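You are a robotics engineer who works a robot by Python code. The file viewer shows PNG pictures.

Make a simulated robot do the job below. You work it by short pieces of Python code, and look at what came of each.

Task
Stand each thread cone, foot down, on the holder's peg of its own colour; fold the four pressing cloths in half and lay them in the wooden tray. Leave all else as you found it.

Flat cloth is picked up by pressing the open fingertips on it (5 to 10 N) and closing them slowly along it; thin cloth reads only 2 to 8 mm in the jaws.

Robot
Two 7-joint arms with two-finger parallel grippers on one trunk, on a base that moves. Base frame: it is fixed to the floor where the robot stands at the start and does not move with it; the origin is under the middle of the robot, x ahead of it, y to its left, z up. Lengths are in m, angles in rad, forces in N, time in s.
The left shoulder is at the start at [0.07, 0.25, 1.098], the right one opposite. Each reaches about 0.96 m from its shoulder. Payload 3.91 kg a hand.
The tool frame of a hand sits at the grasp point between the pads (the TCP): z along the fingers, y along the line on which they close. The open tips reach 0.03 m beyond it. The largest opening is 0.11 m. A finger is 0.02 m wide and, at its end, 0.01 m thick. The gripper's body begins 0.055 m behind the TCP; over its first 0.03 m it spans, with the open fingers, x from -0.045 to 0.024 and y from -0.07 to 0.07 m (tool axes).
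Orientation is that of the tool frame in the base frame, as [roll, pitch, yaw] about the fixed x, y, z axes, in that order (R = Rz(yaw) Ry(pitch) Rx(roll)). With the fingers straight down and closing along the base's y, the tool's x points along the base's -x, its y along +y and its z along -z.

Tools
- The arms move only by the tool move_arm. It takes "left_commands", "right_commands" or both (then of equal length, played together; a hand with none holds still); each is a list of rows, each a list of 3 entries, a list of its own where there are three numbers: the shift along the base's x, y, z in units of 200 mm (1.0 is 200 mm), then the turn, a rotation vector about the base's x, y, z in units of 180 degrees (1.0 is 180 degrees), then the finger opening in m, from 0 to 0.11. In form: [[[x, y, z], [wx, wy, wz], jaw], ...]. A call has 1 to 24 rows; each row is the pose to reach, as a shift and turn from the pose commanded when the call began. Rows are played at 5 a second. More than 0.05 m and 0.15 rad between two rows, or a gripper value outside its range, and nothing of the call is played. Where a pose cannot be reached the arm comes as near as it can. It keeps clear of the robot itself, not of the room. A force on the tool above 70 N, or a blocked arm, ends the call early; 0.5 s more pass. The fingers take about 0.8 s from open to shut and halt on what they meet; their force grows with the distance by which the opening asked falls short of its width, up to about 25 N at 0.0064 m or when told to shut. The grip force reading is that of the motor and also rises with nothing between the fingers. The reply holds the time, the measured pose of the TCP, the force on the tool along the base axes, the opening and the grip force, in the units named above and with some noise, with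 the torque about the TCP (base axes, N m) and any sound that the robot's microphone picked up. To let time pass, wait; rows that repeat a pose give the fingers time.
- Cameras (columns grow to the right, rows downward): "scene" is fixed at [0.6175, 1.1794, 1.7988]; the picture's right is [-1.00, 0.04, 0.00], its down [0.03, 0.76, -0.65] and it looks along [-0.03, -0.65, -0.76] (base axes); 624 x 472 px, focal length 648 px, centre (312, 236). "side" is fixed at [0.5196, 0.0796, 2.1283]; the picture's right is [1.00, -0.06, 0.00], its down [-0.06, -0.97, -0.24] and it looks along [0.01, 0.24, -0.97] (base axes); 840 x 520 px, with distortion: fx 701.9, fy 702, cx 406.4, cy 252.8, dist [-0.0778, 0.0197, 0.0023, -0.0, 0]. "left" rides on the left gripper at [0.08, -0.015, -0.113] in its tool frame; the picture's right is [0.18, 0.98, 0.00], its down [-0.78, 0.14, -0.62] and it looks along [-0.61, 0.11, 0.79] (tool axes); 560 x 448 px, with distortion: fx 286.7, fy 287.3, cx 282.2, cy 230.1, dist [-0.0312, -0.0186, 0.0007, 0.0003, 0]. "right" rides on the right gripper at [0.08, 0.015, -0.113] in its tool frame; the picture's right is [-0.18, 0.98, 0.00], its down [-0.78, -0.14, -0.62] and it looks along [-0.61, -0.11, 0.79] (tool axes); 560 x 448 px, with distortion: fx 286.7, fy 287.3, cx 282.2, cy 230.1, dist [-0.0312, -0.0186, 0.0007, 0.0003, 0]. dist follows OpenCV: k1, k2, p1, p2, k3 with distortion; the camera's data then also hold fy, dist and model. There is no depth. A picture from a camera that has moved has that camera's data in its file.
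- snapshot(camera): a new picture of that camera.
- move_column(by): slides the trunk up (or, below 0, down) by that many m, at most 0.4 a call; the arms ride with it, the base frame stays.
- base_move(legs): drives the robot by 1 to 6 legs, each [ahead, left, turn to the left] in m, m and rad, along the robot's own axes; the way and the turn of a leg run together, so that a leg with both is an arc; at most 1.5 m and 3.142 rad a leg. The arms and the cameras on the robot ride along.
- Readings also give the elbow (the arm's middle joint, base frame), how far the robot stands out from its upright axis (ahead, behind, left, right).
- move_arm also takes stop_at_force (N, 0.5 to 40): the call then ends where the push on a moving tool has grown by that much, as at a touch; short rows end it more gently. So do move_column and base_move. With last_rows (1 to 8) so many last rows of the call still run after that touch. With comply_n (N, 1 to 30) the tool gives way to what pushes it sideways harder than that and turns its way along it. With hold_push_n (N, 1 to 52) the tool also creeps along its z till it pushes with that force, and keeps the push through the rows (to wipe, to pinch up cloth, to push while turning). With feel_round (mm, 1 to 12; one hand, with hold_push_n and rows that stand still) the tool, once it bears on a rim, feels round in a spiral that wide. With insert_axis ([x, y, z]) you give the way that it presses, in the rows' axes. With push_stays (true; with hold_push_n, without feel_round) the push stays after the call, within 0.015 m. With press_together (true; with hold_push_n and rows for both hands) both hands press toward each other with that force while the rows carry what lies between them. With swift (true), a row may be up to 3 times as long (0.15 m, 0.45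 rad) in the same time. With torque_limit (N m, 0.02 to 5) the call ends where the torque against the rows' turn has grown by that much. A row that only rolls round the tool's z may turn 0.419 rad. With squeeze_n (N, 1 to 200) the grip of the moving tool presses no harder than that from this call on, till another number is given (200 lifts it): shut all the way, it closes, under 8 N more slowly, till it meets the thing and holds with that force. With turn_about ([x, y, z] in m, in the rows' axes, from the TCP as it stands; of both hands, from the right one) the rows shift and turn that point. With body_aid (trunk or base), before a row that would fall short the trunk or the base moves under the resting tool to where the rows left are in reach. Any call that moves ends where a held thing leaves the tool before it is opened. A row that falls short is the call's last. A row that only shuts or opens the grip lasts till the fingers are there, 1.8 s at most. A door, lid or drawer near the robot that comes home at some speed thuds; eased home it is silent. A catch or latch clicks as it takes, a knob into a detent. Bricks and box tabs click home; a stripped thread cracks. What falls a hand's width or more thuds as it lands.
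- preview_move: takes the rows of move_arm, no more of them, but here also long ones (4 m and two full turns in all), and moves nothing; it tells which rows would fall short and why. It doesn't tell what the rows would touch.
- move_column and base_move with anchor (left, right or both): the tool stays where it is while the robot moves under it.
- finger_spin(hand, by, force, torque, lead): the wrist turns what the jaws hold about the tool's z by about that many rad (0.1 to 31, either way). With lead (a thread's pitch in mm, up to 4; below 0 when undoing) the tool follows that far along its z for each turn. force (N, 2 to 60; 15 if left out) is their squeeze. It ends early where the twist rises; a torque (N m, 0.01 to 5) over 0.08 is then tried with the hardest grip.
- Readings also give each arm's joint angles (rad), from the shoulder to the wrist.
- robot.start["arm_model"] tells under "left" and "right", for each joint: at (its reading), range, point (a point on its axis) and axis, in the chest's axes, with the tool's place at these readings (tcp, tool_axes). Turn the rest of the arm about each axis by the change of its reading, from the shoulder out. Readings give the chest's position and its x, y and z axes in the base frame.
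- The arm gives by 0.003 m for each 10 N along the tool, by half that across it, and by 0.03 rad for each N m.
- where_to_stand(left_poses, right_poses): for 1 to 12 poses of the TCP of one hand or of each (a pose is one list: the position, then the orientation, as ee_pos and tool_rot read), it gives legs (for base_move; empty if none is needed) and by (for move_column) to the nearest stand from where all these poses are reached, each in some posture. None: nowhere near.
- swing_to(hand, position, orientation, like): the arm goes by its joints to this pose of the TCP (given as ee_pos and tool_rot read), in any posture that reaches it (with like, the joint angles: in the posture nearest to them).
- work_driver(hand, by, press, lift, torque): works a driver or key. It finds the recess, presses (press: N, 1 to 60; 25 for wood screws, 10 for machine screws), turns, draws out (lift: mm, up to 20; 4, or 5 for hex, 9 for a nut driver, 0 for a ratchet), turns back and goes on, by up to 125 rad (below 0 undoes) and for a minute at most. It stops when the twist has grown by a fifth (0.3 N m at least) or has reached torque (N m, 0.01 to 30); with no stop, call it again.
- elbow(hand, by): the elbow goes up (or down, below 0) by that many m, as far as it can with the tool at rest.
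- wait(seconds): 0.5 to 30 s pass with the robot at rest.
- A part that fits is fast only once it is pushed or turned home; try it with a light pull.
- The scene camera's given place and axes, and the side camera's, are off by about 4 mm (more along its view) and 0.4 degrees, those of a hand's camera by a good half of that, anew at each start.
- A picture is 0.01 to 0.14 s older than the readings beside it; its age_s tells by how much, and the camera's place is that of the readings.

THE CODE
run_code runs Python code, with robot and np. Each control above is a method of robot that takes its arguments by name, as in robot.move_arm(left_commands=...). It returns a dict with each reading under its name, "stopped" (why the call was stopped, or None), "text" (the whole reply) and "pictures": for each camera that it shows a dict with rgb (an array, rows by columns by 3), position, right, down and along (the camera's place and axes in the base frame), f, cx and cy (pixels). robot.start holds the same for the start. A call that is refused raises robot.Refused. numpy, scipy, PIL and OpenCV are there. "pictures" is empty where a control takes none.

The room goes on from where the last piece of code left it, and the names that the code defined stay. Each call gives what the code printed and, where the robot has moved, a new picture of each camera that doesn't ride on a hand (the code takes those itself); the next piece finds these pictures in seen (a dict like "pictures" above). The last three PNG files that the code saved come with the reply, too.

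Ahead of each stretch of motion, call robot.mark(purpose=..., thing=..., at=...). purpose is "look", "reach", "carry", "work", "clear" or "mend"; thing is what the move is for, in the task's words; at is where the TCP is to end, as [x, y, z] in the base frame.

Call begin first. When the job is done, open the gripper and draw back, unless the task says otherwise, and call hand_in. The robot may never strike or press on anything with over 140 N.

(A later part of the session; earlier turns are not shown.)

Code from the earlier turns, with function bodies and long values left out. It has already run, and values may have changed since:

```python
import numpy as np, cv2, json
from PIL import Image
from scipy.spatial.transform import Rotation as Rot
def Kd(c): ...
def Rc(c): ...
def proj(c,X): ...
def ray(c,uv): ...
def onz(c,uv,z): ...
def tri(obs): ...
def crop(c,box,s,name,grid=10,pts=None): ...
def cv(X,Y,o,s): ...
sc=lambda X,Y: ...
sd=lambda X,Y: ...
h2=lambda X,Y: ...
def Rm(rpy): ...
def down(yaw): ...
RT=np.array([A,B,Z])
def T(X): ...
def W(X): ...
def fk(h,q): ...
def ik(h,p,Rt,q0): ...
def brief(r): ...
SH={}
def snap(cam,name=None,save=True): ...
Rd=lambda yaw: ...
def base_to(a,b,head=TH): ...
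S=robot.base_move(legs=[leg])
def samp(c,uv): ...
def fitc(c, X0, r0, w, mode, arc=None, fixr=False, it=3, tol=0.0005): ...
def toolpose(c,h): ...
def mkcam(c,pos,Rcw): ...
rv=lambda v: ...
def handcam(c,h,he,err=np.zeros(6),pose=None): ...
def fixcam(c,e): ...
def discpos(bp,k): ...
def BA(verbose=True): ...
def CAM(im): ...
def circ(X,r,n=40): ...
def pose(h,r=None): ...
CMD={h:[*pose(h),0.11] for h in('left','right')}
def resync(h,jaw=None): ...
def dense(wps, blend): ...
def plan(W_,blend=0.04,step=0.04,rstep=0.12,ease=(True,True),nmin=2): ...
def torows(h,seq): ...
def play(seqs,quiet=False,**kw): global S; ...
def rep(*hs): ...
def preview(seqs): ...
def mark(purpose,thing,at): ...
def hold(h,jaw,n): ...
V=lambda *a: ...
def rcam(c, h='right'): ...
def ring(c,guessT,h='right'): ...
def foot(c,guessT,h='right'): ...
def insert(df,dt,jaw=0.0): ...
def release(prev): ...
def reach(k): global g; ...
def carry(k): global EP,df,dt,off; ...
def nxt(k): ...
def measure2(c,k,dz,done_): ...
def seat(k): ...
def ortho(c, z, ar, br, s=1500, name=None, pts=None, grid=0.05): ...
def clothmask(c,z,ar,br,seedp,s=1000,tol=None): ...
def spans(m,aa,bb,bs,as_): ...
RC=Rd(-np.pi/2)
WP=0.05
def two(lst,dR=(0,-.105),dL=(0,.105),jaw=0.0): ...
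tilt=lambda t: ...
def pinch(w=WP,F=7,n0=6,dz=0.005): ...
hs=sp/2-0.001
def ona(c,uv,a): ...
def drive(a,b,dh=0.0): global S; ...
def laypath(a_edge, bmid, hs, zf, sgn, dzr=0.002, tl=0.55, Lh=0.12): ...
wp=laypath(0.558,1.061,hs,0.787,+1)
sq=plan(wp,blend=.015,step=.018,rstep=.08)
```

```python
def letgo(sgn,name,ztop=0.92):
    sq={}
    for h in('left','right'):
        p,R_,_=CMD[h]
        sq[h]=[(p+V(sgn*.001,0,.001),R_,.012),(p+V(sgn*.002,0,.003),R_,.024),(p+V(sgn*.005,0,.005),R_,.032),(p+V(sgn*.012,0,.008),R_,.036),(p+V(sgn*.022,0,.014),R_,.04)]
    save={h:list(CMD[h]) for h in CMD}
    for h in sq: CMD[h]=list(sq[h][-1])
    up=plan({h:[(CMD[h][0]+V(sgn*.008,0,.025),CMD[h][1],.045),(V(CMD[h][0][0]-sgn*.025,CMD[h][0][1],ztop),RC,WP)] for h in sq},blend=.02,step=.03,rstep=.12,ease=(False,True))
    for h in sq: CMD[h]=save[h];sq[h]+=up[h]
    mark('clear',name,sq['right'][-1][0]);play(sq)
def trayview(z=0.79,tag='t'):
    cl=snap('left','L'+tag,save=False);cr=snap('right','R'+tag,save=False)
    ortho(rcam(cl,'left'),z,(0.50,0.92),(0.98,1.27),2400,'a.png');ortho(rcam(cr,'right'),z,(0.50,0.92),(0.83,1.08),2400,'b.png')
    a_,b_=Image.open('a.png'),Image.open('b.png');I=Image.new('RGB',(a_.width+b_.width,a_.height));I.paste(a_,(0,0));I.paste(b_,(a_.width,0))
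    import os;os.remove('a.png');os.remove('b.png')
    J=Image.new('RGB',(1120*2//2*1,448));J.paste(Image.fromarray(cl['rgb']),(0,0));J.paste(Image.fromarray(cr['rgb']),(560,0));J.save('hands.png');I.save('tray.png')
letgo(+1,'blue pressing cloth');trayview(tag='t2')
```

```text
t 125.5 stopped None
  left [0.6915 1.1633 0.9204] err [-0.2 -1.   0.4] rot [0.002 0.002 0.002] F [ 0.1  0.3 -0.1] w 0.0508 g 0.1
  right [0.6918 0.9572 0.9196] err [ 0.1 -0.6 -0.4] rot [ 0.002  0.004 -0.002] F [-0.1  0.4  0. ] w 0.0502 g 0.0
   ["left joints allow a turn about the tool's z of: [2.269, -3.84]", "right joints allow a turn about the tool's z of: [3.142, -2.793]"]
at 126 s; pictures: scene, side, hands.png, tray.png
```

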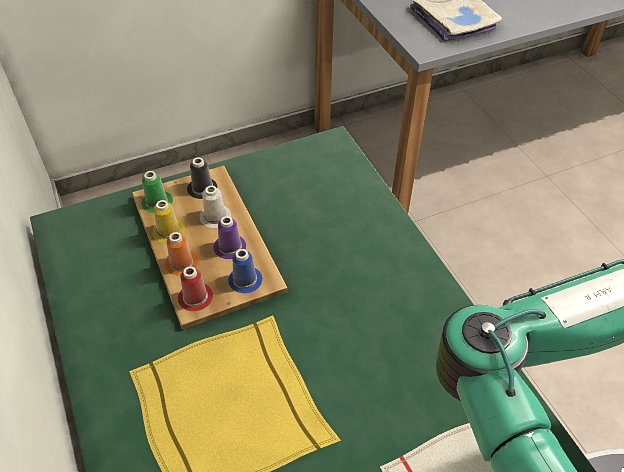

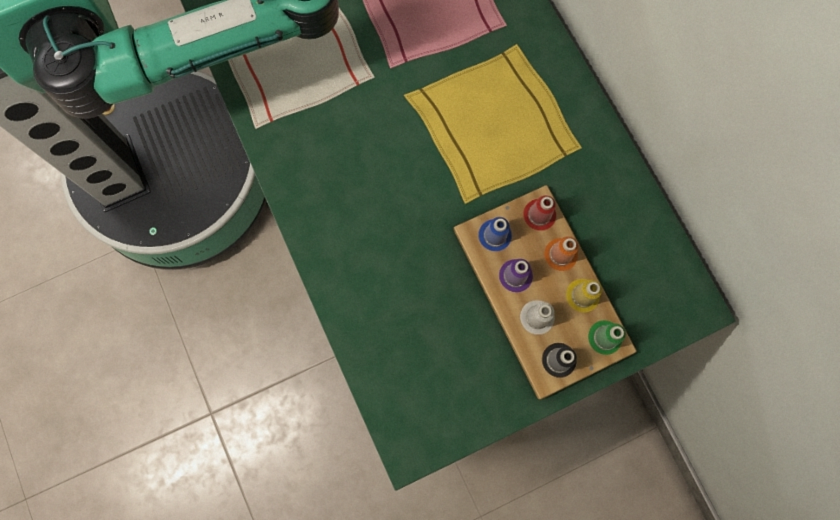

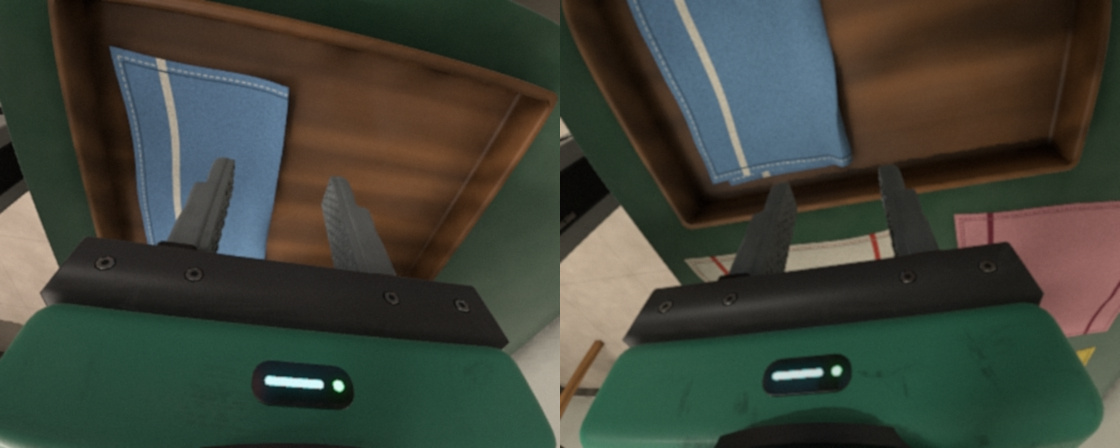

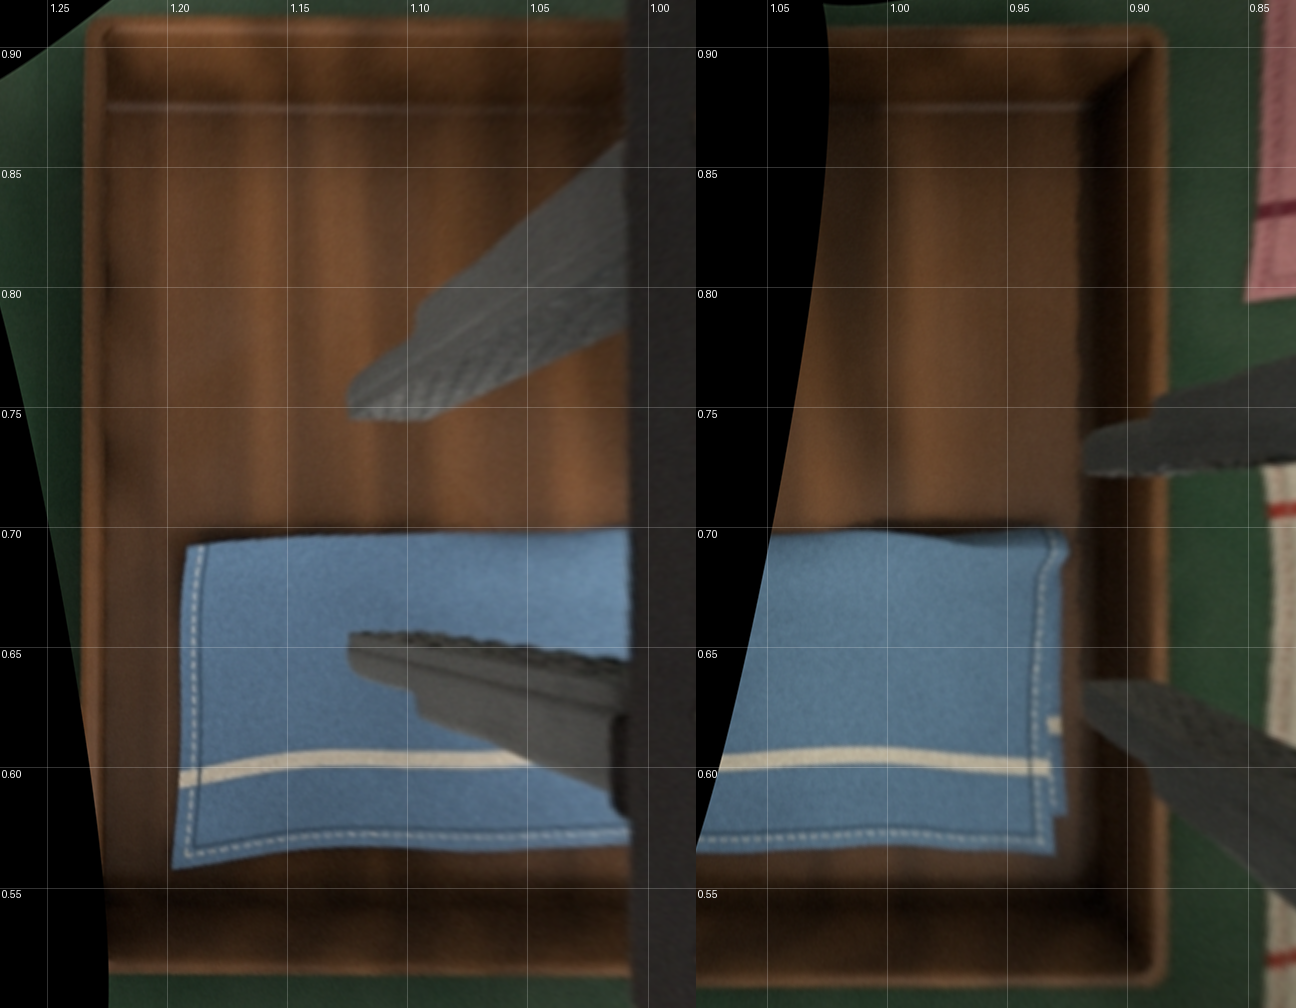

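```python
print('white L2');spans(*clothmask(CAM('L2'),0.782,(0.45,0.775),(0.535,0.86),(0.6,0.7)),[.60,.65,.70,.75,.795],[.55,.615,.68])
print('white side');spans(*clothmask(CAM('side'),0.782,(0.45,0.775),(0.535,0.86),(0.7,0.6)),[.59,.65,.70,.75],[.55,.615,.68])
print('white L1');spans(*clothmask(CAM('L1'),0.782,(0.45,0.50),(0.535,0.86),(0.495,0.6)),[.59,.795],[])
print('pink side');spans(*clothmask(CAM('side'),0.782,(0.775,1.12),(0.535,0.86),(0.9,0.6)),[.585,.62],[.87,.93,1.0])
ortho(rcam(SH['Rt0'],'right'),0.782,(0.45,1.15),(0.5,0.9),1500,'a.png')
print(S['left_joint angles'],S['right_joint angles'])
gR=V(0.619,0.594,0.820);gL=V(0.619,0.800,0.820)
def approach(gL,gR,R_,ztr=0.90):
    return plan({h:[(V(*g_[:2],ztr),R_,WP),(g_,R_,WP)] for h,g_ in(('left',gL),('right',gR))},blend=.05,step=.045)
sq=approach(gL,gR,RC);preview(sq)
```

```text
white L2
 b 0.600: a 0.5095..0.7495 mid 0.6295
 b 0.650: a 0.5015..0.7515 mid 0.6265
 b 0.700: a 0.4935..0.7555 mid 0.6245
 b 0.750: a 0.4835..0.7515 mid 0.6175
 b 0.795: a 0.4795..0.7465 mid 0.6130
 a 0.550: b 0.5625..0.8275 mid 0.6950
 a 0.615: b 0.5555..0.8275 mid 0.6915
 a 0.680: b 0.5555..0.8245 mid 0.6900
white side
 b 0.590: a 0.5915..0.7505 mid 0.6710
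 b 0.650: a 0.5155..0.7525 mid 0.6340
 b 0.700: a 0.4715..0.7565 mid 0.6140
 b 0.750: a 0.4825..0.7515 mid 0.6170
 a 0.550: b 0.6145..0.8275 mid 0.7210
 a 0.615: b 0.5645..0.8275 mid 0.6960
 a 0.680: b 0.5565..0.8045 mid 0.6805
white L1
 b 0.590: a 0.4785..0.4995 mid 0.4890
 b 0.795: a 0.4755..0.4995 mid 0.4875
pink side
 b 0.585: a 0.7905..1.0655 mid 0.9280
 b 0.620: a 0.7955..1.0675 mid 0.9315
 a 0.870: b 0.5585..0.7145 mid 0.6365
 a 0.930: b 0.5505..0.6865 mid 0.6185
 a 1.000: b 0.5515..0.6545 mid 0.6030
[-0.777, 2.335, 0.565, 2.033, 1.922, -1.045, -0.705] [1.546, 0.112, -1.518, 1.632, -1.59, 1.618, -0.052]
left hand would fall short: row 6, 7, 8, 9, 10, 11, 12 (row 6: joint 1, 2 at its end (1 is at the shoulder); short by 0.041 m and 0.0 rad; the last pose is in reach with the trunk moved by 0.05 m; with body_aid the robot looks for a place from which the rows are in reach)
at 126 s; pictures: scene, side, a.png
```

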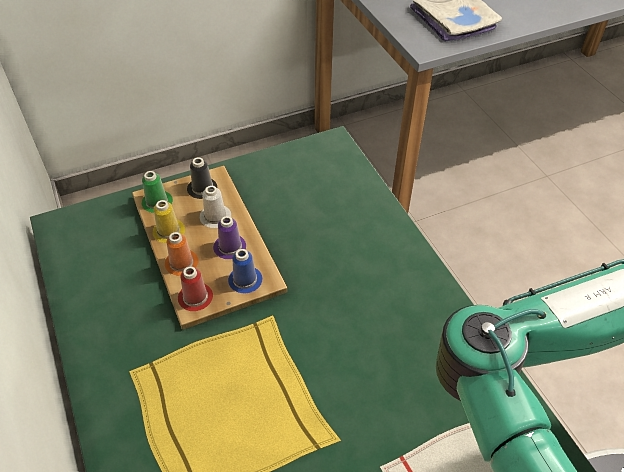

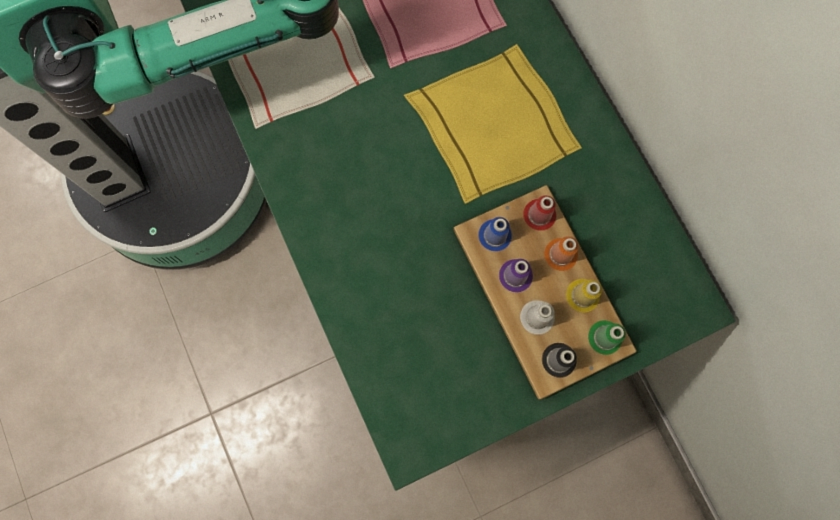

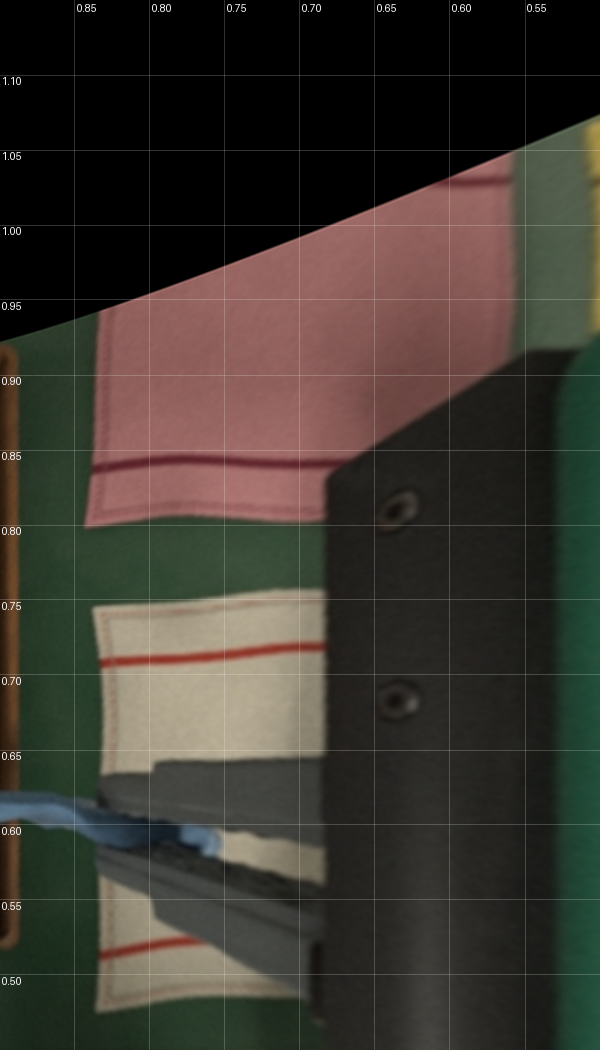

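```python
def chest():
    return T(np.array(S['chest position'])),RT@np.array(S['chest axes']).T
cp,cR_=chest()
q0=np.array(S['left_joint angles']);print(cp+cR_@fk('left',q0)[0],pose('left')[0])
for tgt in(V(0.619,0.80,0.92),V(0.619,0.86,0.93),V(0.63,0.95,0.93)):
  for like in([1.45,0.4,-1.5,1.9,1.6,-1.6,-1.0],[1.2,0.4,-1.3,1.9,1.6,-1.6,-1.0]):
    q1,er=ik('left',cR_.T@(tgt-cp),cR_.T@RC,np.array(like));print(tgt,q1.round(2),round(er,4))
    for t in np.linspace(0,1,7)[1:-1]:
        p,R_,pts=fk('left',q0+(q1-q0)*t);print('   ',(cp+cR_@p).round(3),(cR_@R_)[:,2].round(2),'elbow',(cp+cR_@pts[3]).round(2))
```

```text
[0.6881 1.1616 0.9223] [0.6915 1.1633 0.9204]
[0.619 0.8   0.92 ] [ 1.52  0.19 -1.5   1.89  1.54 -1.65  0.13] 0.0
    [0.66  1.308 0.939] [ 0.07 -0.06 -1.  ] elbow [0.33 1.48 1.24]
    [0.63  1.331 0.884] [ 0.08 -0.27 -0.96] elbow [0.27 1.51 1.12]
    [0.649 1.231 0.831] [ 0.01 -0.5  -0.87] elbow [0.32 1.49 0.99]
    [0.677 1.063 0.839] [-0.14 -0.56 -0.81] elbow [0.44 1.42 0.92]
    [0.662 0.901 0.887] [-0.22 -0.37 -0.9 ] elbow [0.57 1.31 0.96]
[0.619 0.8   0.92 ] [ 1.37  0.17 -1.35  1.89  1.44 -1.8   0.12] 0.0
    [0.658 1.309 0.936] [ 0.05 -0.04 -1.  ] elbow [0.34 1.48 1.24]
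    [0.624 1.338 0.879] [ 0.04 -0.23 -0.97] elbow [0.27 1.51 1.12]
    [0.636 1.247 0.819] [-0.03 -0.44 -0.9 ] elbow [0.31 1.49 0.98]
    [0.667 1.085 0.819] [-0.17 -0.5  -0.85] elbow [0.42 1.42 0.9 ]
    [0.663 0.919 0.87 ] [-0.22 -0.33 -0.92] elbow [0.56 1.3  0.92]
[0.619 0.86  0.93 ] [ 1.54  0.35 -1.49  2.01  1.57 -1.65  0.09] 0.0
    [0.657 1.3   0.944] [ 0.06 -0.05 -1.  ] elbow [0.34 1.47 1.25]
    [0.624 1.325 0.899] [ 0.07 -0.24 -0.97] elbow [0.27 1.51 1.14]
    [0.635 1.239 0.853] [ 0.01 -0.45 -0.89] elbow [0.31 1.5  1.02]
    [0.659 1.093 0.857] [-0.11 -0.52 -0.85] elbow [0.42 1.44 0.95]
    [0.65  0.95  0.898] [-0.18 -0.36 -0.92] elbow [0.55 1.35 0.98]
[0.619 0.86  0.93 ] [ 1.38  0.32 -1.33  2.01  1.48 -1.81  0.09] 0.0
    [0.655 1.3   0.941] [ 0.05 -0.03 -1.  ] elbow [0.34 1.47 1.25]
    [0.618 1.33  0.895] [ 0.03 -0.2  -0.98] elbow [0.27 1.51 1.14]
    [0.624 1.253 0.844] [-0.03 -0.4  -0.92] elbow [0.3  1.5  1.01]
    [0.649 1.113 0.841] [-0.14 -0.46 -0.88] elbow [0.4  1.44 0.93]
    [0.65  0.967 0.884] [-0.19 -0.31 -0.93] elbow [0.54 1.34 0.94]
[0.63 0.95 0.93] [ 1.53  0.59 -1.47  2.12  1.58 -1.65 -0.04] 0.0
    [0.655 1.293 0.949] [ 0.06 -0.01 -1.  ] elbow [0.34 1.47 1.27]
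    [0.617 1.326 0.916] [ 0.06 -0.17 -0.98] elbow [0.27 1.51 1.17]
    [0.617 1.265 0.874] [ 0.02 -0.36 -0.93] elbow [0.29 1.51 1.06]
    [0.638 1.148 0.868] [-0.07 -0.43 -0.9 ] elbow [0.38 1.48 0.99]
    [0.642 1.028 0.896] [-0.13 -0.31 -0.94] elbow [0.5  1.41 1.  ]
[0.63 0.95 0.93] [ 1.36  0.56 -1.28  2.12  1.5  -1.81 -0.05] 0.0
    [0.654 1.292 0.947] [ 0.04 -0.   -1.  ] elbow [0.35 1.47 1.26]
    [0.613 1.329 0.914] [ 0.03 -0.14 -0.99] elbow [0.28 1.51 1.17]
    [0.609 1.276 0.869] [-0.02 -0.3  -0.95] elbow [0.29 1.51 1.05]
    [0.629 1.166 0.858] [-0.1  -0.38 -0.92] elbow [0.37 1.47 0.97]
    [0.64  1.045 0.887] [-0.14 -0.27 -0.95] elbow [0.49 1.4  0.96]
at 126 s; pictures: none, as the robot has not moved
```

```python
for st_ in(V(0.60,1.12,1.0),V(0.56,1.15,1.0)):
  qs,er=ik('left',cR_.T@(st_-cp),cR_.T@RC,q0);print('start',st_,qs.round(2),round(er,4))
  for tgt in(V(0.619,0.82,0.97),V(0.60,0.95,0.98)):
    for like in([1.55,0.4,-1.55,1.9,1.6,-1.6,0.1],[1.9,0.4,-1.9,1.9,1.8,-1.3,0.1]):
        q1,er=ik('left',cR_.T@(tgt-cp),cR_.T@RC,np.array(like))
        P_=[];El=[];ti=[]
        for t in np.linspace(0,1,21):
            p,R_,pts=fk('left',qs+(q1-qs)*t);P_.append(cp+cR_@p);El.append(cp+cR_@pts[3]);ti.append(np.arccos(-(cR_@R_)[2,2]))
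        P_=np.array(P_);El=np.array(El)
        print('  ',tgt,q1.round(2),round(er,4),'minz %.3f maxb %.3f a %.2f..%.2f tilt %.2f elbow z %.2f'%(P_[:,2].min(),P_[:,1].max(),P_[:,0].min(),P_[:,0].max(),max(ti),El[:,2].min()))
```

```text
start [0.6  1.12 1.  ] [-0.53  2.3   0.62  2.28  2.04 -1.16 -0.55] 0.0
code43:9: RuntimeWarning: invalid value encountered in arccos
  p,R_,pts=fk('left',qs+(q1-qs)*t);P_.append(cp+cR_@p);El.append(cp+cR_@pts[3]);ti.append(np.arccos(-(cR_@R_)[2,2]))
   [0.619 0.82  0.97 ] [ 1.64  0.24 -1.48  1.92  1.67 -1.65  0.12] 0.0 minz 0.931 maxb 1.258 a 0.60..0.67 tilt nan elbow z 0.96
   [0.619 0.82  0.97 ] [ 1.94  0.22 -1.79  1.92  1.87 -1.33  0.06] 0.0 minz 0.961 maxb 1.245 a 0.60..0.67 tilt nan elbow z 0.99
   [0.6  0.95 0.98] [ 1.65  0.59 -1.45  2.18  1.72 -1.67  0.04] 0.0 minz 0.952 maxb 1.248 a 0.58..0.61 tilt nan elbow z 1.01
   [0.6  0.95 0.98] [ 2.    0.57 -1.83  2.18  1.86 -1.36 -0.03] 0.0 minz 0.970 maxb 1.238 a 0.59..0.62 tilt nan elbow z 1.04
start [0.56 1.15 1.  ] [-0.41  2.16  0.54  2.38  1.99 -1.23 -0.55] 0.0
   [0.619 0.82  0.97 ] [ 1.64  0.24 -1.48  1.92  1.67 -1.65  0.12] 0.0 minz 0.938 maxb 1.231 a 0.56..0.65 tilt nan elbow z 0.96
   [0.619 0.82  0.97 ] [ 1.94  0.22 -1.79  1.92  1.87 -1.33  0.06] 0.0 minz 0.965 maxb 1.218 a 0.56..0.65 tilt nan elbow z 0.99
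   [0.6  0.95 0.98] [ 1.65  0.59 -1.45  2.18  1.72 -1.67  0.04] 0.0 minz 0.955 maxb 1.225 a 0.56..0.60 tilt nan elbow z 1.01
   [0.6  0.95 0.98] [ 2.    0.57 -1.83  2.18  1.86 -1.36 -0.03] 0.0 minz 0.972 maxb 1.215 a 0.56..0.60 tilt nan elbow z 1.03
at 126 s; pictures: none, as the robot has not moved
```

```python
gR=V(0.619,0.595,0.820);gL=V(0.616,0.799,0.820)
sq=plan({'right':[(V(*gR[:2],0.93),RC,WP)],'left':[(V(0.60,1.12,1.0),RC,WP)]},step=.045)
preview(sq)
mark('reach','white pressing cloth',gR);play(sq)
S=robot.swing_to(hand='left',position=[float(x) for x in W(V(0.616,0.805,0.96))],orientation=[float(x) for x in Rot.from_matrix(RT.T@RC).as_euler('xyz')],like=[1.8,0.21,-1.65,1.92,1.78,-1.48,0.1])
resync('left');rep('left','right');print(S['left_joint angles'],T(np.array(S['left_elbow'])))
```

```text
every row is in reach
t 128.9 stopped None
  right [0.6195 0.5943 0.9303] err [ 0.5 -0.7  0.3] rot [0.004 0.005 0.   ] F [-0.2  0.4  0.2] w 0.0502 g 0.0
  left [0.5996 1.1192 0.9999] err [-0.4 -0.8 -0.1] rot [0.002 0.002 0.002] F [-0.1  0.4  0. ] w 0.0508 g 0.0
   ["left joints allow a turn about the tool's z of: [2.618, -3.665]", "right joints allow a turn about the tool's z of: [3.316, -2.443]"]
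Traceback (most recent call last):
  File "code44", line 6, in <module>
    S=robot.swing_to(hand='left',position=[float(x) for x in W(V(0.616,0.805,0.96))],orientation=[float(x) for x in Rot.from_matrix(RT.T@RC).as_euler('xyz')],like=[1.8,0.21,-1.65,1.92,1.78,-1.48,0.1])
Refused: it found no way there; nothing moved
at 129 s; pictures: scene, side
```

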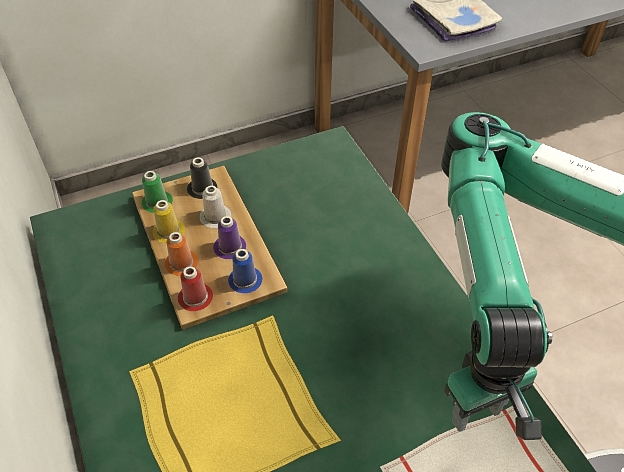

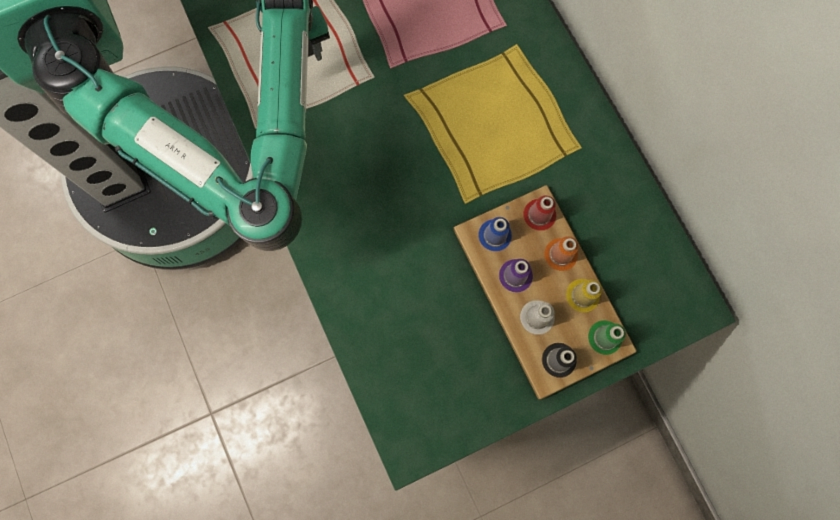

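```python
print(S['left_joint angles'])
cp,cR_=chest()
ok=False
for tgt in(V(0.616,0.85,0.97),V(0.616,0.89,0.97),V(0.61,0.93,0.97),V(0.60,0.98,0.98)):
    for like in([1.8,0.3,-1.65,1.92,1.78,-1.48,0.1],[2.1,0.3,-2.0,1.92,1.9,-1.2,0.1]):
        q1,er=ik('left',cR_.T@(tgt-cp),cR_.T@RC,np.array(like))
        try:
            S=robot.swing_to(hand='left',position=[float(x) for x in W(tgt)],orientation=[float(x) for x in Rot.from_matrix(RT.T@RC).as_euler('xyz')],like=[float(x) for x in q1]);ok=True;break
        except robot.Refused as ex: print(tgt,q1.round(2),ex)
    if ok: break
if ok: resync('left');rep('left','right');print(S['left_joint angles'],T(np.array(S['left_elbow'])))
```

```text
[-0.532, 2.306, 0.62, 2.286, 2.033, -1.148, -0.538]
[0.616 0.85  0.97 ] [ 1.8   0.33 -1.65  1.99  1.77 -1.48  0.08] it found no way there; nothing moved
[0.616 0.85  0.97 ] [ 2.07  0.27 -1.93  1.99  1.95 -1.2  -0.  ] it found no way there; nothing moved
[0.616 0.89  0.97 ] [ 1.8   0.43 -1.66  2.06  1.76 -1.48  0.04] it found no way there; nothing moved
[0.616 0.89  0.97 ] [ 2.09  0.37 -1.96  2.06  1.93 -1.2  -0.04] it found no way there; nothing moved
[0.61 0.93 0.97] [ 1.81  0.54 -1.66  2.14  1.76 -1.49  0.01] it found no way there; nothing moved
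[0.61 0.93 0.97] [ 2.11  0.47 -1.99  2.14  1.92 -1.2  -0.07] it found no way there; nothing moved
t 134.7 stopped None
  left [0.6001 0.9796 0.9799] err [0. 0. 0.] rot [0. 0. 0.] F [-0.2  0.3  0. ] w 0.0508 g 0.2
  right [0.6189 0.594  0.9301] err [-0.1 -1.   0.1] rot [0.004 0.005 0.   ] F [-0.3  0.4  0.1] w 0.0502 g 0.0
[1.799, 0.686, -1.604, 2.225, 1.78, -1.548, -0.03] [0.5649 1.3498 1.175 ]
at 135 s; pictures: scene, side
```

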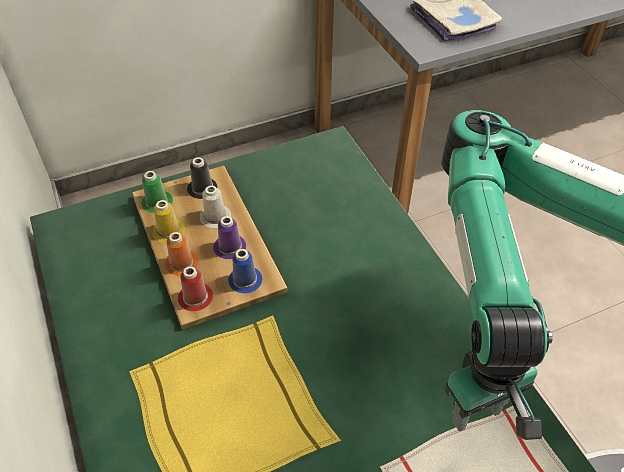

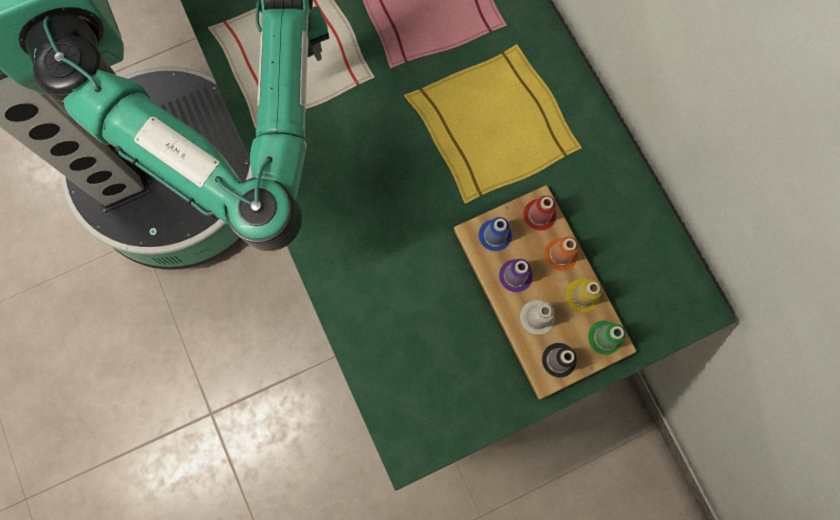

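```python
sq=plan({'left':[(V(*gL[:2],0.89),RC,WP),(gL,RC,WP)],'right':[(V(*gR[:2],0.89),RC,WP),(gR,RC,WP)]},blend=.05,step=.04)
pv=robot.preview_move(**{h+'_commands':torows(h,q) for h,q in sq.items()})['text'];print(pv)
assert 'every row' in pv
mark('reach','white pressing cloth',gR);play(sq)
def midcheck(tag,ac):
    out={}
    for h in('left','right'):
        c=snap(h,h[0].upper()+tag,save=False);cc=rcam(c,h);p=pose(h)[0]
        nm='a.png' if h=='left' else 'b.png'
        ortho(cc,0.782,(ac-.18,ac+.18),(p[1]-.07,p[1]+.09),2800,nm,pts=[p])
        im=cv2.GaussianBlur(ortho(cc,0.782,(ac-.18,ac+.18),(p[1]-.005,p[1]+.02),1000).astype(float),(0,0),1)
        green=(im[...,1]>im[...,0]*1.12)&(im[...,1]>im[...,2]*1.08);col=~(green.mean(1)>.5)
        aa=ac+.18-(np.arange(len(col))+.5)/1000
        i=int(np.abs(aa-(ac+.1)).argmin());j=int(np.abs(aa-(ac-.1)).argmin())
        while i>0 and col[i-1]: i-=1
        while j<len(col)-1 and col[j+1]: j+=1
        out[h]=(aa[i]+aa[j])/2;print(h,'far %.4f near %.4f mid %.4f tcp %.4f'%(aa[i],aa[j],out[h],p[0]))
    a_,b_=Image.open('a.png'),Image.open('b.png');I=Image.new('RGB',(a_.width+b_.width,a_.height));I.paste(a_,(0,0));I.paste(b_,(a_.width,0))
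    import os;os.remove('a.png');os.remove('b.png');I.save('mid.png')
    return out
mids=midcheck('w0',0.617)
```

```text
every row is in reach
t 137.0 stopped None
  left [0.6155 0.799  0.8198] err [-0.5 -0.  -0.2] rot [ 0.004 -0.002 -0.007] F [-0.1  0.3  0. ] w 0.0508 g 0.0
  right [0.618  0.5939 0.8199] err [-1.  -1.1 -0.1] rot [ 0.004 -0.001  0.002] F [-0.3  0.1  0.3] w 0.0502 g 0.0
   ["left joints allow a turn about the tool's z of: [3.142, -2.793]", "right joints allow a turn about the tool's z of: [3.491, -2.618]"]
left far 0.7435 near 0.4775 mid 0.6105 tcp 0.6155
right far 0.7505 near 0.4865 mid 0.6185 tcp 0.6180
at 137 s; pictures: scene, side, mid.png
```

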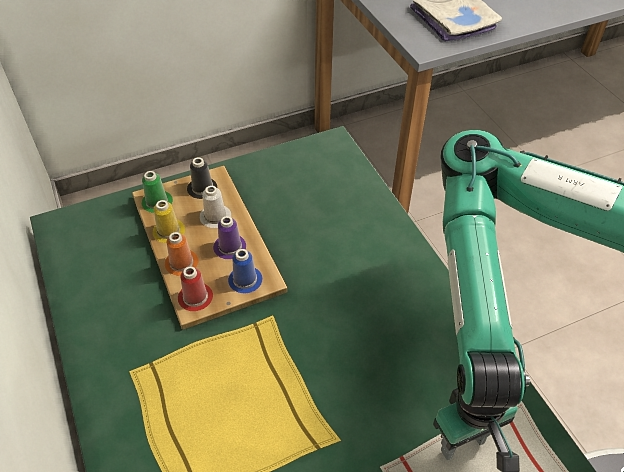

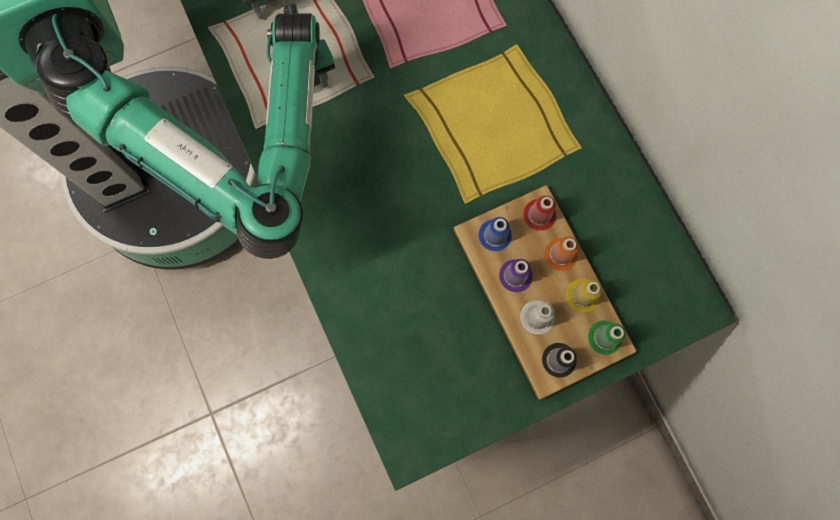

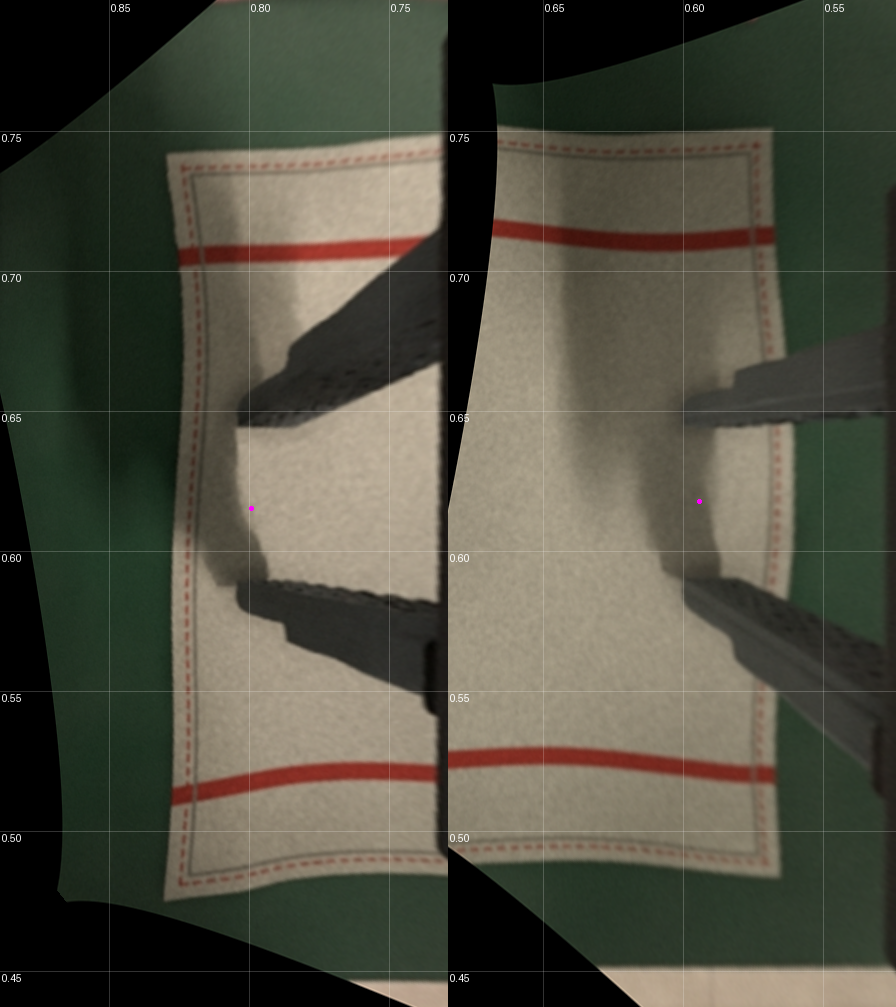

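```python
def pinch(corr,w=WP,F=8,n0=5,dz=0.005):
    jaws=[w]*n0+list(np.linspace(w,0,9)[1:])+[0.0]
    sq={h:[(CMD[h][0]+V(*corr[h],-dz*min(1,(i+.5)/2)),CMD[h][1],j) for i,j in enumerate(jaws)] for h in('left','right')}
    r=play(sq,hold_push_n=F)
    print([l for l in r['text'].split('\n') if 'mean' in l])
    return r
mark('work','white pressing cloth',gR-[0,0,.008])
r=pinch({'left':(-0.0015,-0.004),'right':(0.004,0.0)})
def hands(tag):
    cl=snap('left','L'+tag,save=False);cr=snap('right','R'+tag,save=False)
    J=Image.new('RGB',(1120,2*600))
    for i,c in enumerate((cl,cr)): J.paste(Image.fromarray(c['rgb'][:300]).resize((1120,600),Image.BICUBIC),(0,600*i))
    J.save('hands.png')
hands('w1')
```

```text
t 146.3 stopped None
  left [0.6126 0.7943 0.8103] err [0. 0. 0.] rot [0. 0. 0.] F [-2.4  0.2  6.6] w 0.0022 g 24.8
  right [0.6232 0.5945 0.8108] err [0. 0. 0.] rot [0. 0. 0.] F [-0.7  0.3 10.4] w 0.0061 g 2.7
   ["left joints allow a turn about the tool's z of: [3.142, -2.967]", "right joints allow a turn about the tool's z of: [3.491, -2.618]"]
['left_mean force: [-2.04, -0.22, 8.09]', 'right_mean force: [0.71, 0.08, 8.0]']
at 146 s; pictures: scene, side, hands.png
```

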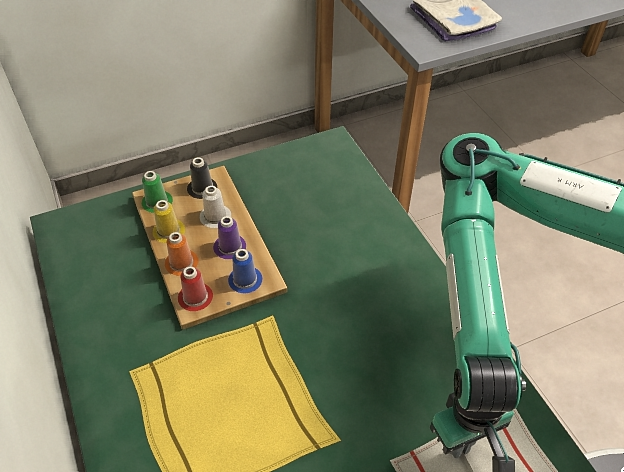

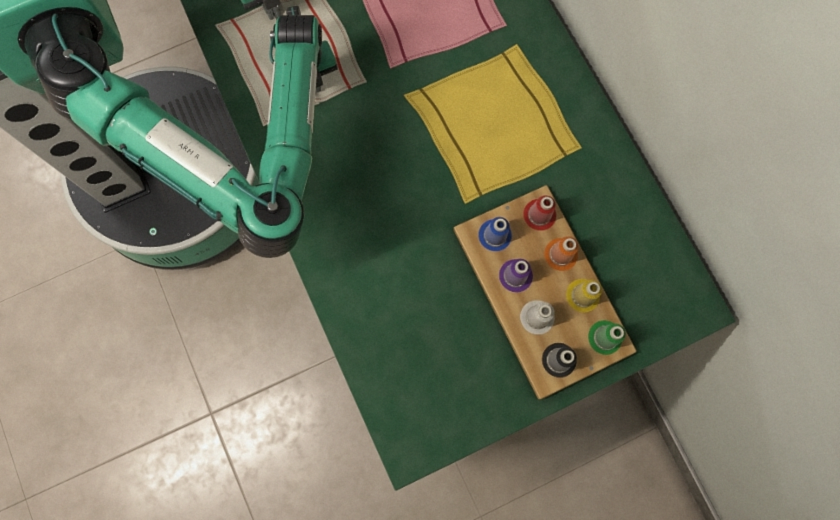

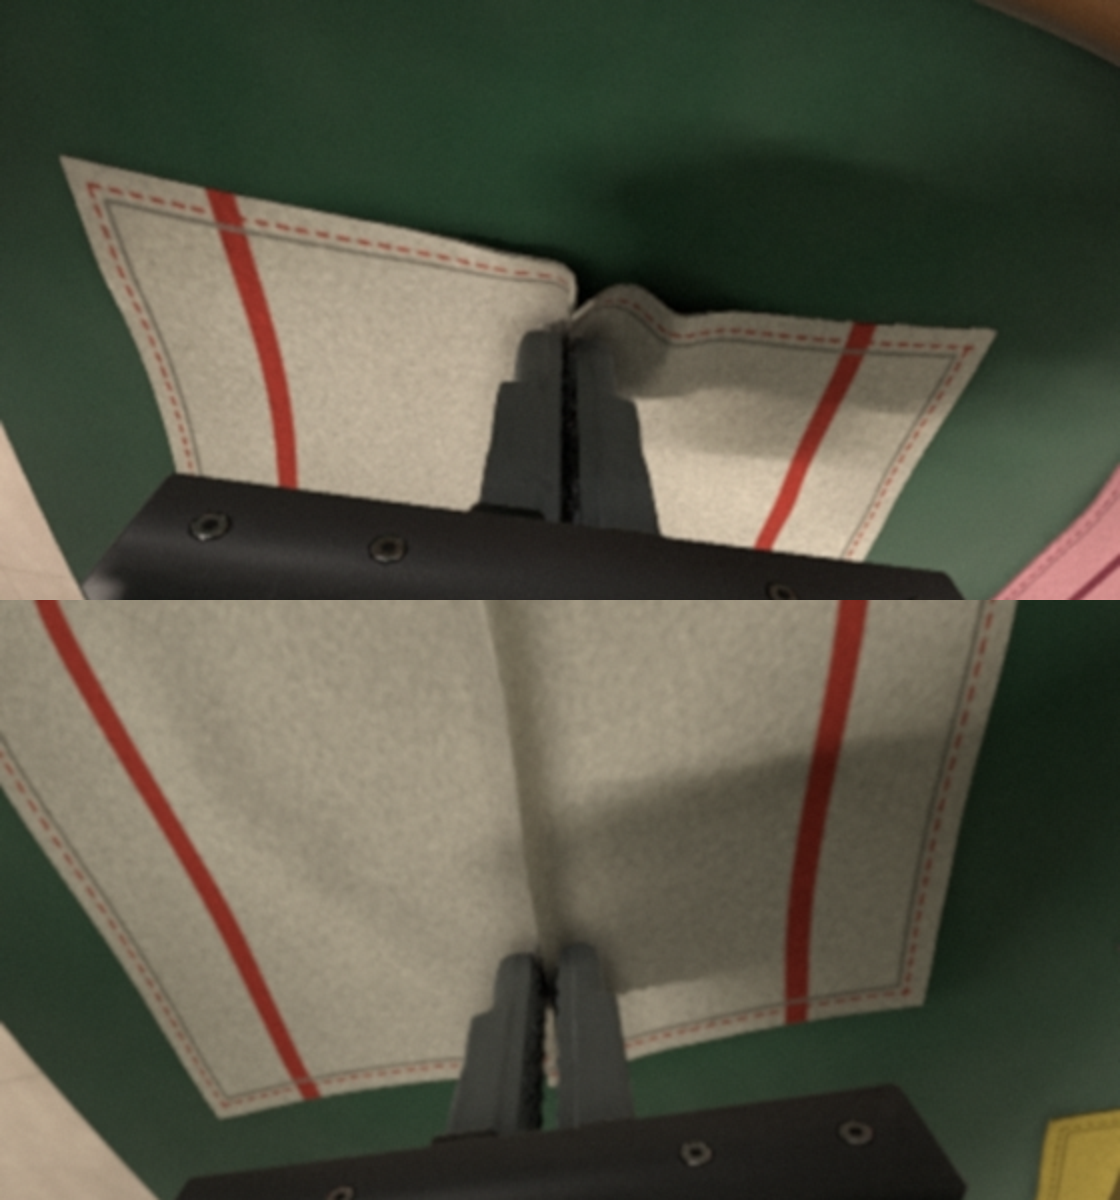

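```python
S=robot.wait(seconds=0.5);rep('left','right')
print(T(onz(rcam(SH['Lw1'],'left'),[h2(60,155),h2(997,330)],0.782)))
print(T(onz(rcam(SH['Rw1'],'right'),[h2(219,1118-600),h2(923,1004-600)],0.782)))
```

```text
t 146.8 stopped None
  left [0.6126 0.7943 0.8103] err [0. 0. 0.] rot [0. 0. 0.] F [-2.6  0.3  7.3] w 0.0022 g 24.7
  right [0.6232 0.5945 0.8108] err [0. 0. 0.] rot [0. 0. 0.] F [-0.  -0.3 10. ] w 0.0061 g 3.1
[[0.4914 0.8292 0.782 ]
 [0.7261 0.8267 0.782 ]]
[[0.5007 0.565  0.782 ]
 [0.7318 0.5663 0.782 ]]
at 147 s; pictures: scene, side
```

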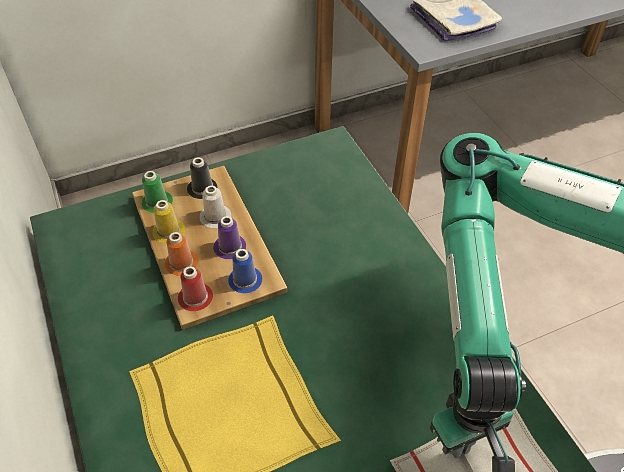

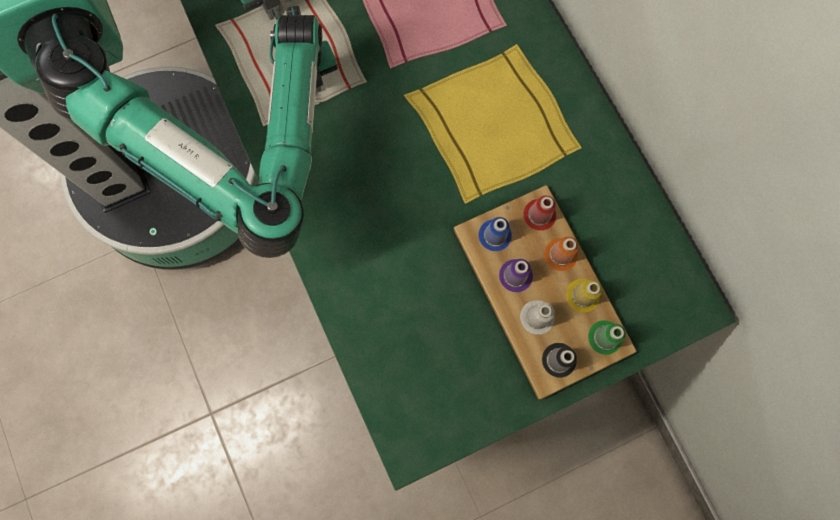

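```python
r=play({h:[(CMD[h][0].copy(),CMD[h][1],0.0)] for h in('left','right')})
```

```text
t 147.1 stopped None
  left [0.6126 0.7943 0.8103] err [0. 0. 0.] rot [0. 0. 0.] F [-2.5  0.4  7.1] w 0.0022 g 25.4
  right [0.6232 0.5945 0.8108] err [0. 0. 0.] rot [0. 0. 0.] F [-0.2 -0.2 10.1] w 0.0061 g 3.4
   ["left joints allow a turn about the tool's z of: [3.142, -2.967]", "right joints allow a turn about the tool's z of: [3.491, -2.618]"]
at 147 s; pictures: scene, side
```

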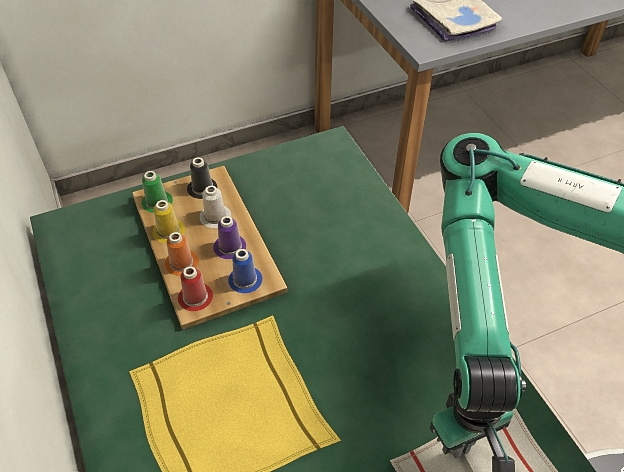

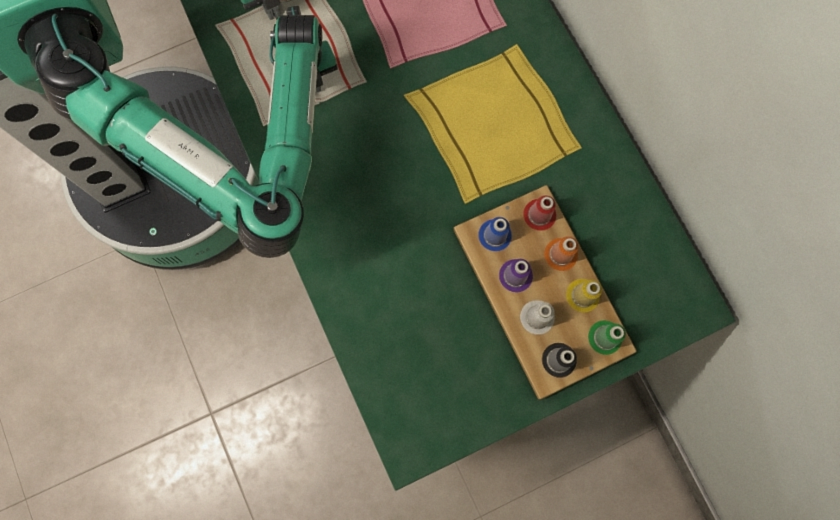

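```python
mark('mend','white pressing cloth',CMD['right'][0]+[0,0,.002])
r=play({'right':[(CMD['right'][0]+[0,0,.0018],CMD['right'][1],0.0)]*2},squeeze_n=24)
print(r['text'])
```

```text
t 147.6 stopped None
  right [0.6231 0.5945 0.8108] err [-0.1  0.  -1.8] rot [0. 0. 0.] F [ 1.6 -0.6  5.2] w 0.0059 g 2.9
   ["right joints allow a turn about the tool's z of: [3.491, -2.618]"]
time_s: 147.6
left_ee_pos: [0.2771, 0.9641, 0.8103]
left_tool_rot: [3.141, -0.002, 1.948]
left_wrist_force: [-3.1, -0.3, 7.3]
left_torque: [-0.01, 0.1, 0.02]
left_grip_width: 0.0022
left_grasp_force: 25.2
left_joint angles: [1.529, 0.154, -1.803, 1.866, 1.457, -1.358, 0.161]
left_elbow: [0.177, 1.3117, 1.0829]
right_ee_pos: [0.3603, 0.7822, 0.8108]
right_tool_rot: [3.135, -0.004, 1.944]
right_wrist_force: [1.7, 0.0, 5.2]
right_torque: [-0.05, -0.09, 0.01]
right_grip_width: 0.0059
right_grasp_force: 2.9
right_joint angles: [1.312, 1.077, -1.581, 2.204, -1.82, 1.447, -0.428]
right_elbow: [0.3161, 0.4159, 1.0509]
right joints allow a turn about the tool's z of: [3.491, -2.618]
trunk travel left (down, up): [-0.537, 0.403]
robot x, y, heading: [-0.154, 0.8717, 0.374]
stands out: [0.53, 0.29, 0.36, 0.67]
chest position: [-0.1482, 0.8689, 1.1038]
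chest axes: [[0.9309, 0.3652, -0.0027], [-0.3652, 0.9309, 0.0011], [0.0029, -0.0001, 1.0]]
at 148 s; pictures: scene, side
```

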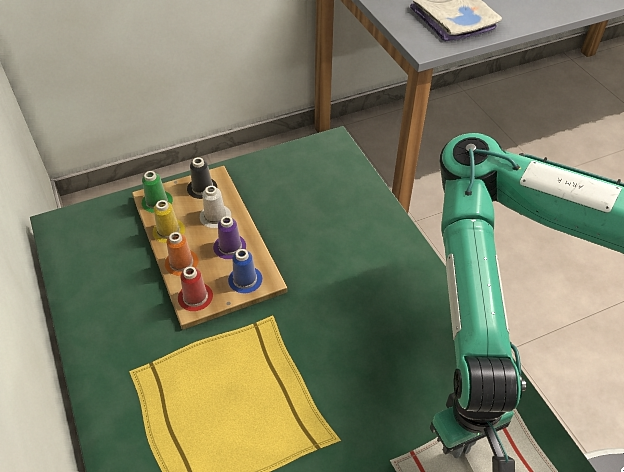

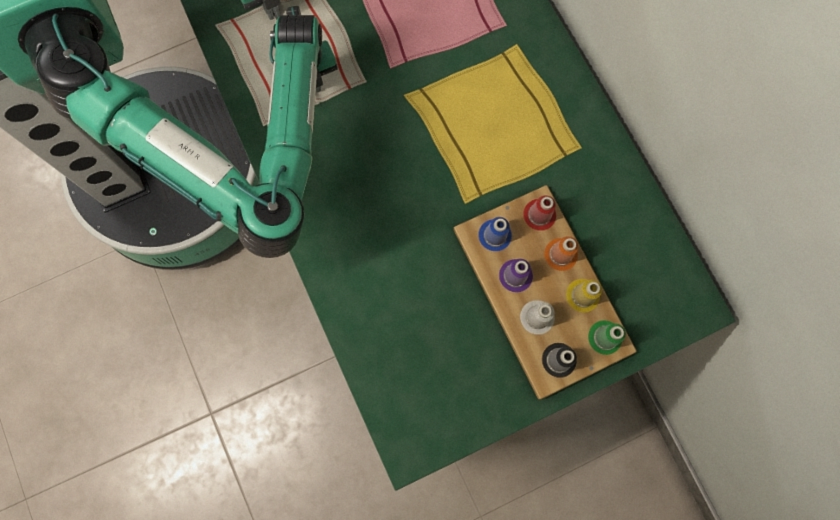

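```python
r=play({'right':[(CMD['right'][0].copy(),CMD['right'][1],j) for j in(0.0105,0.0,0.0)]},squeeze_n=200)
hands('w2')
```

```text
t 158.4 stopped None
  right [0.6227 0.5947 0.8109] err [-0.5  0.2 -1.7] rot [0.003 0.001 0.   ] F [0.4 0.9 1.8] w 0.0027 g 2.8
   ["right joints allow a turn about the tool's z of: [3.491, -2.618]"]
at 158 s; pictures: scene, side, hands.png
```

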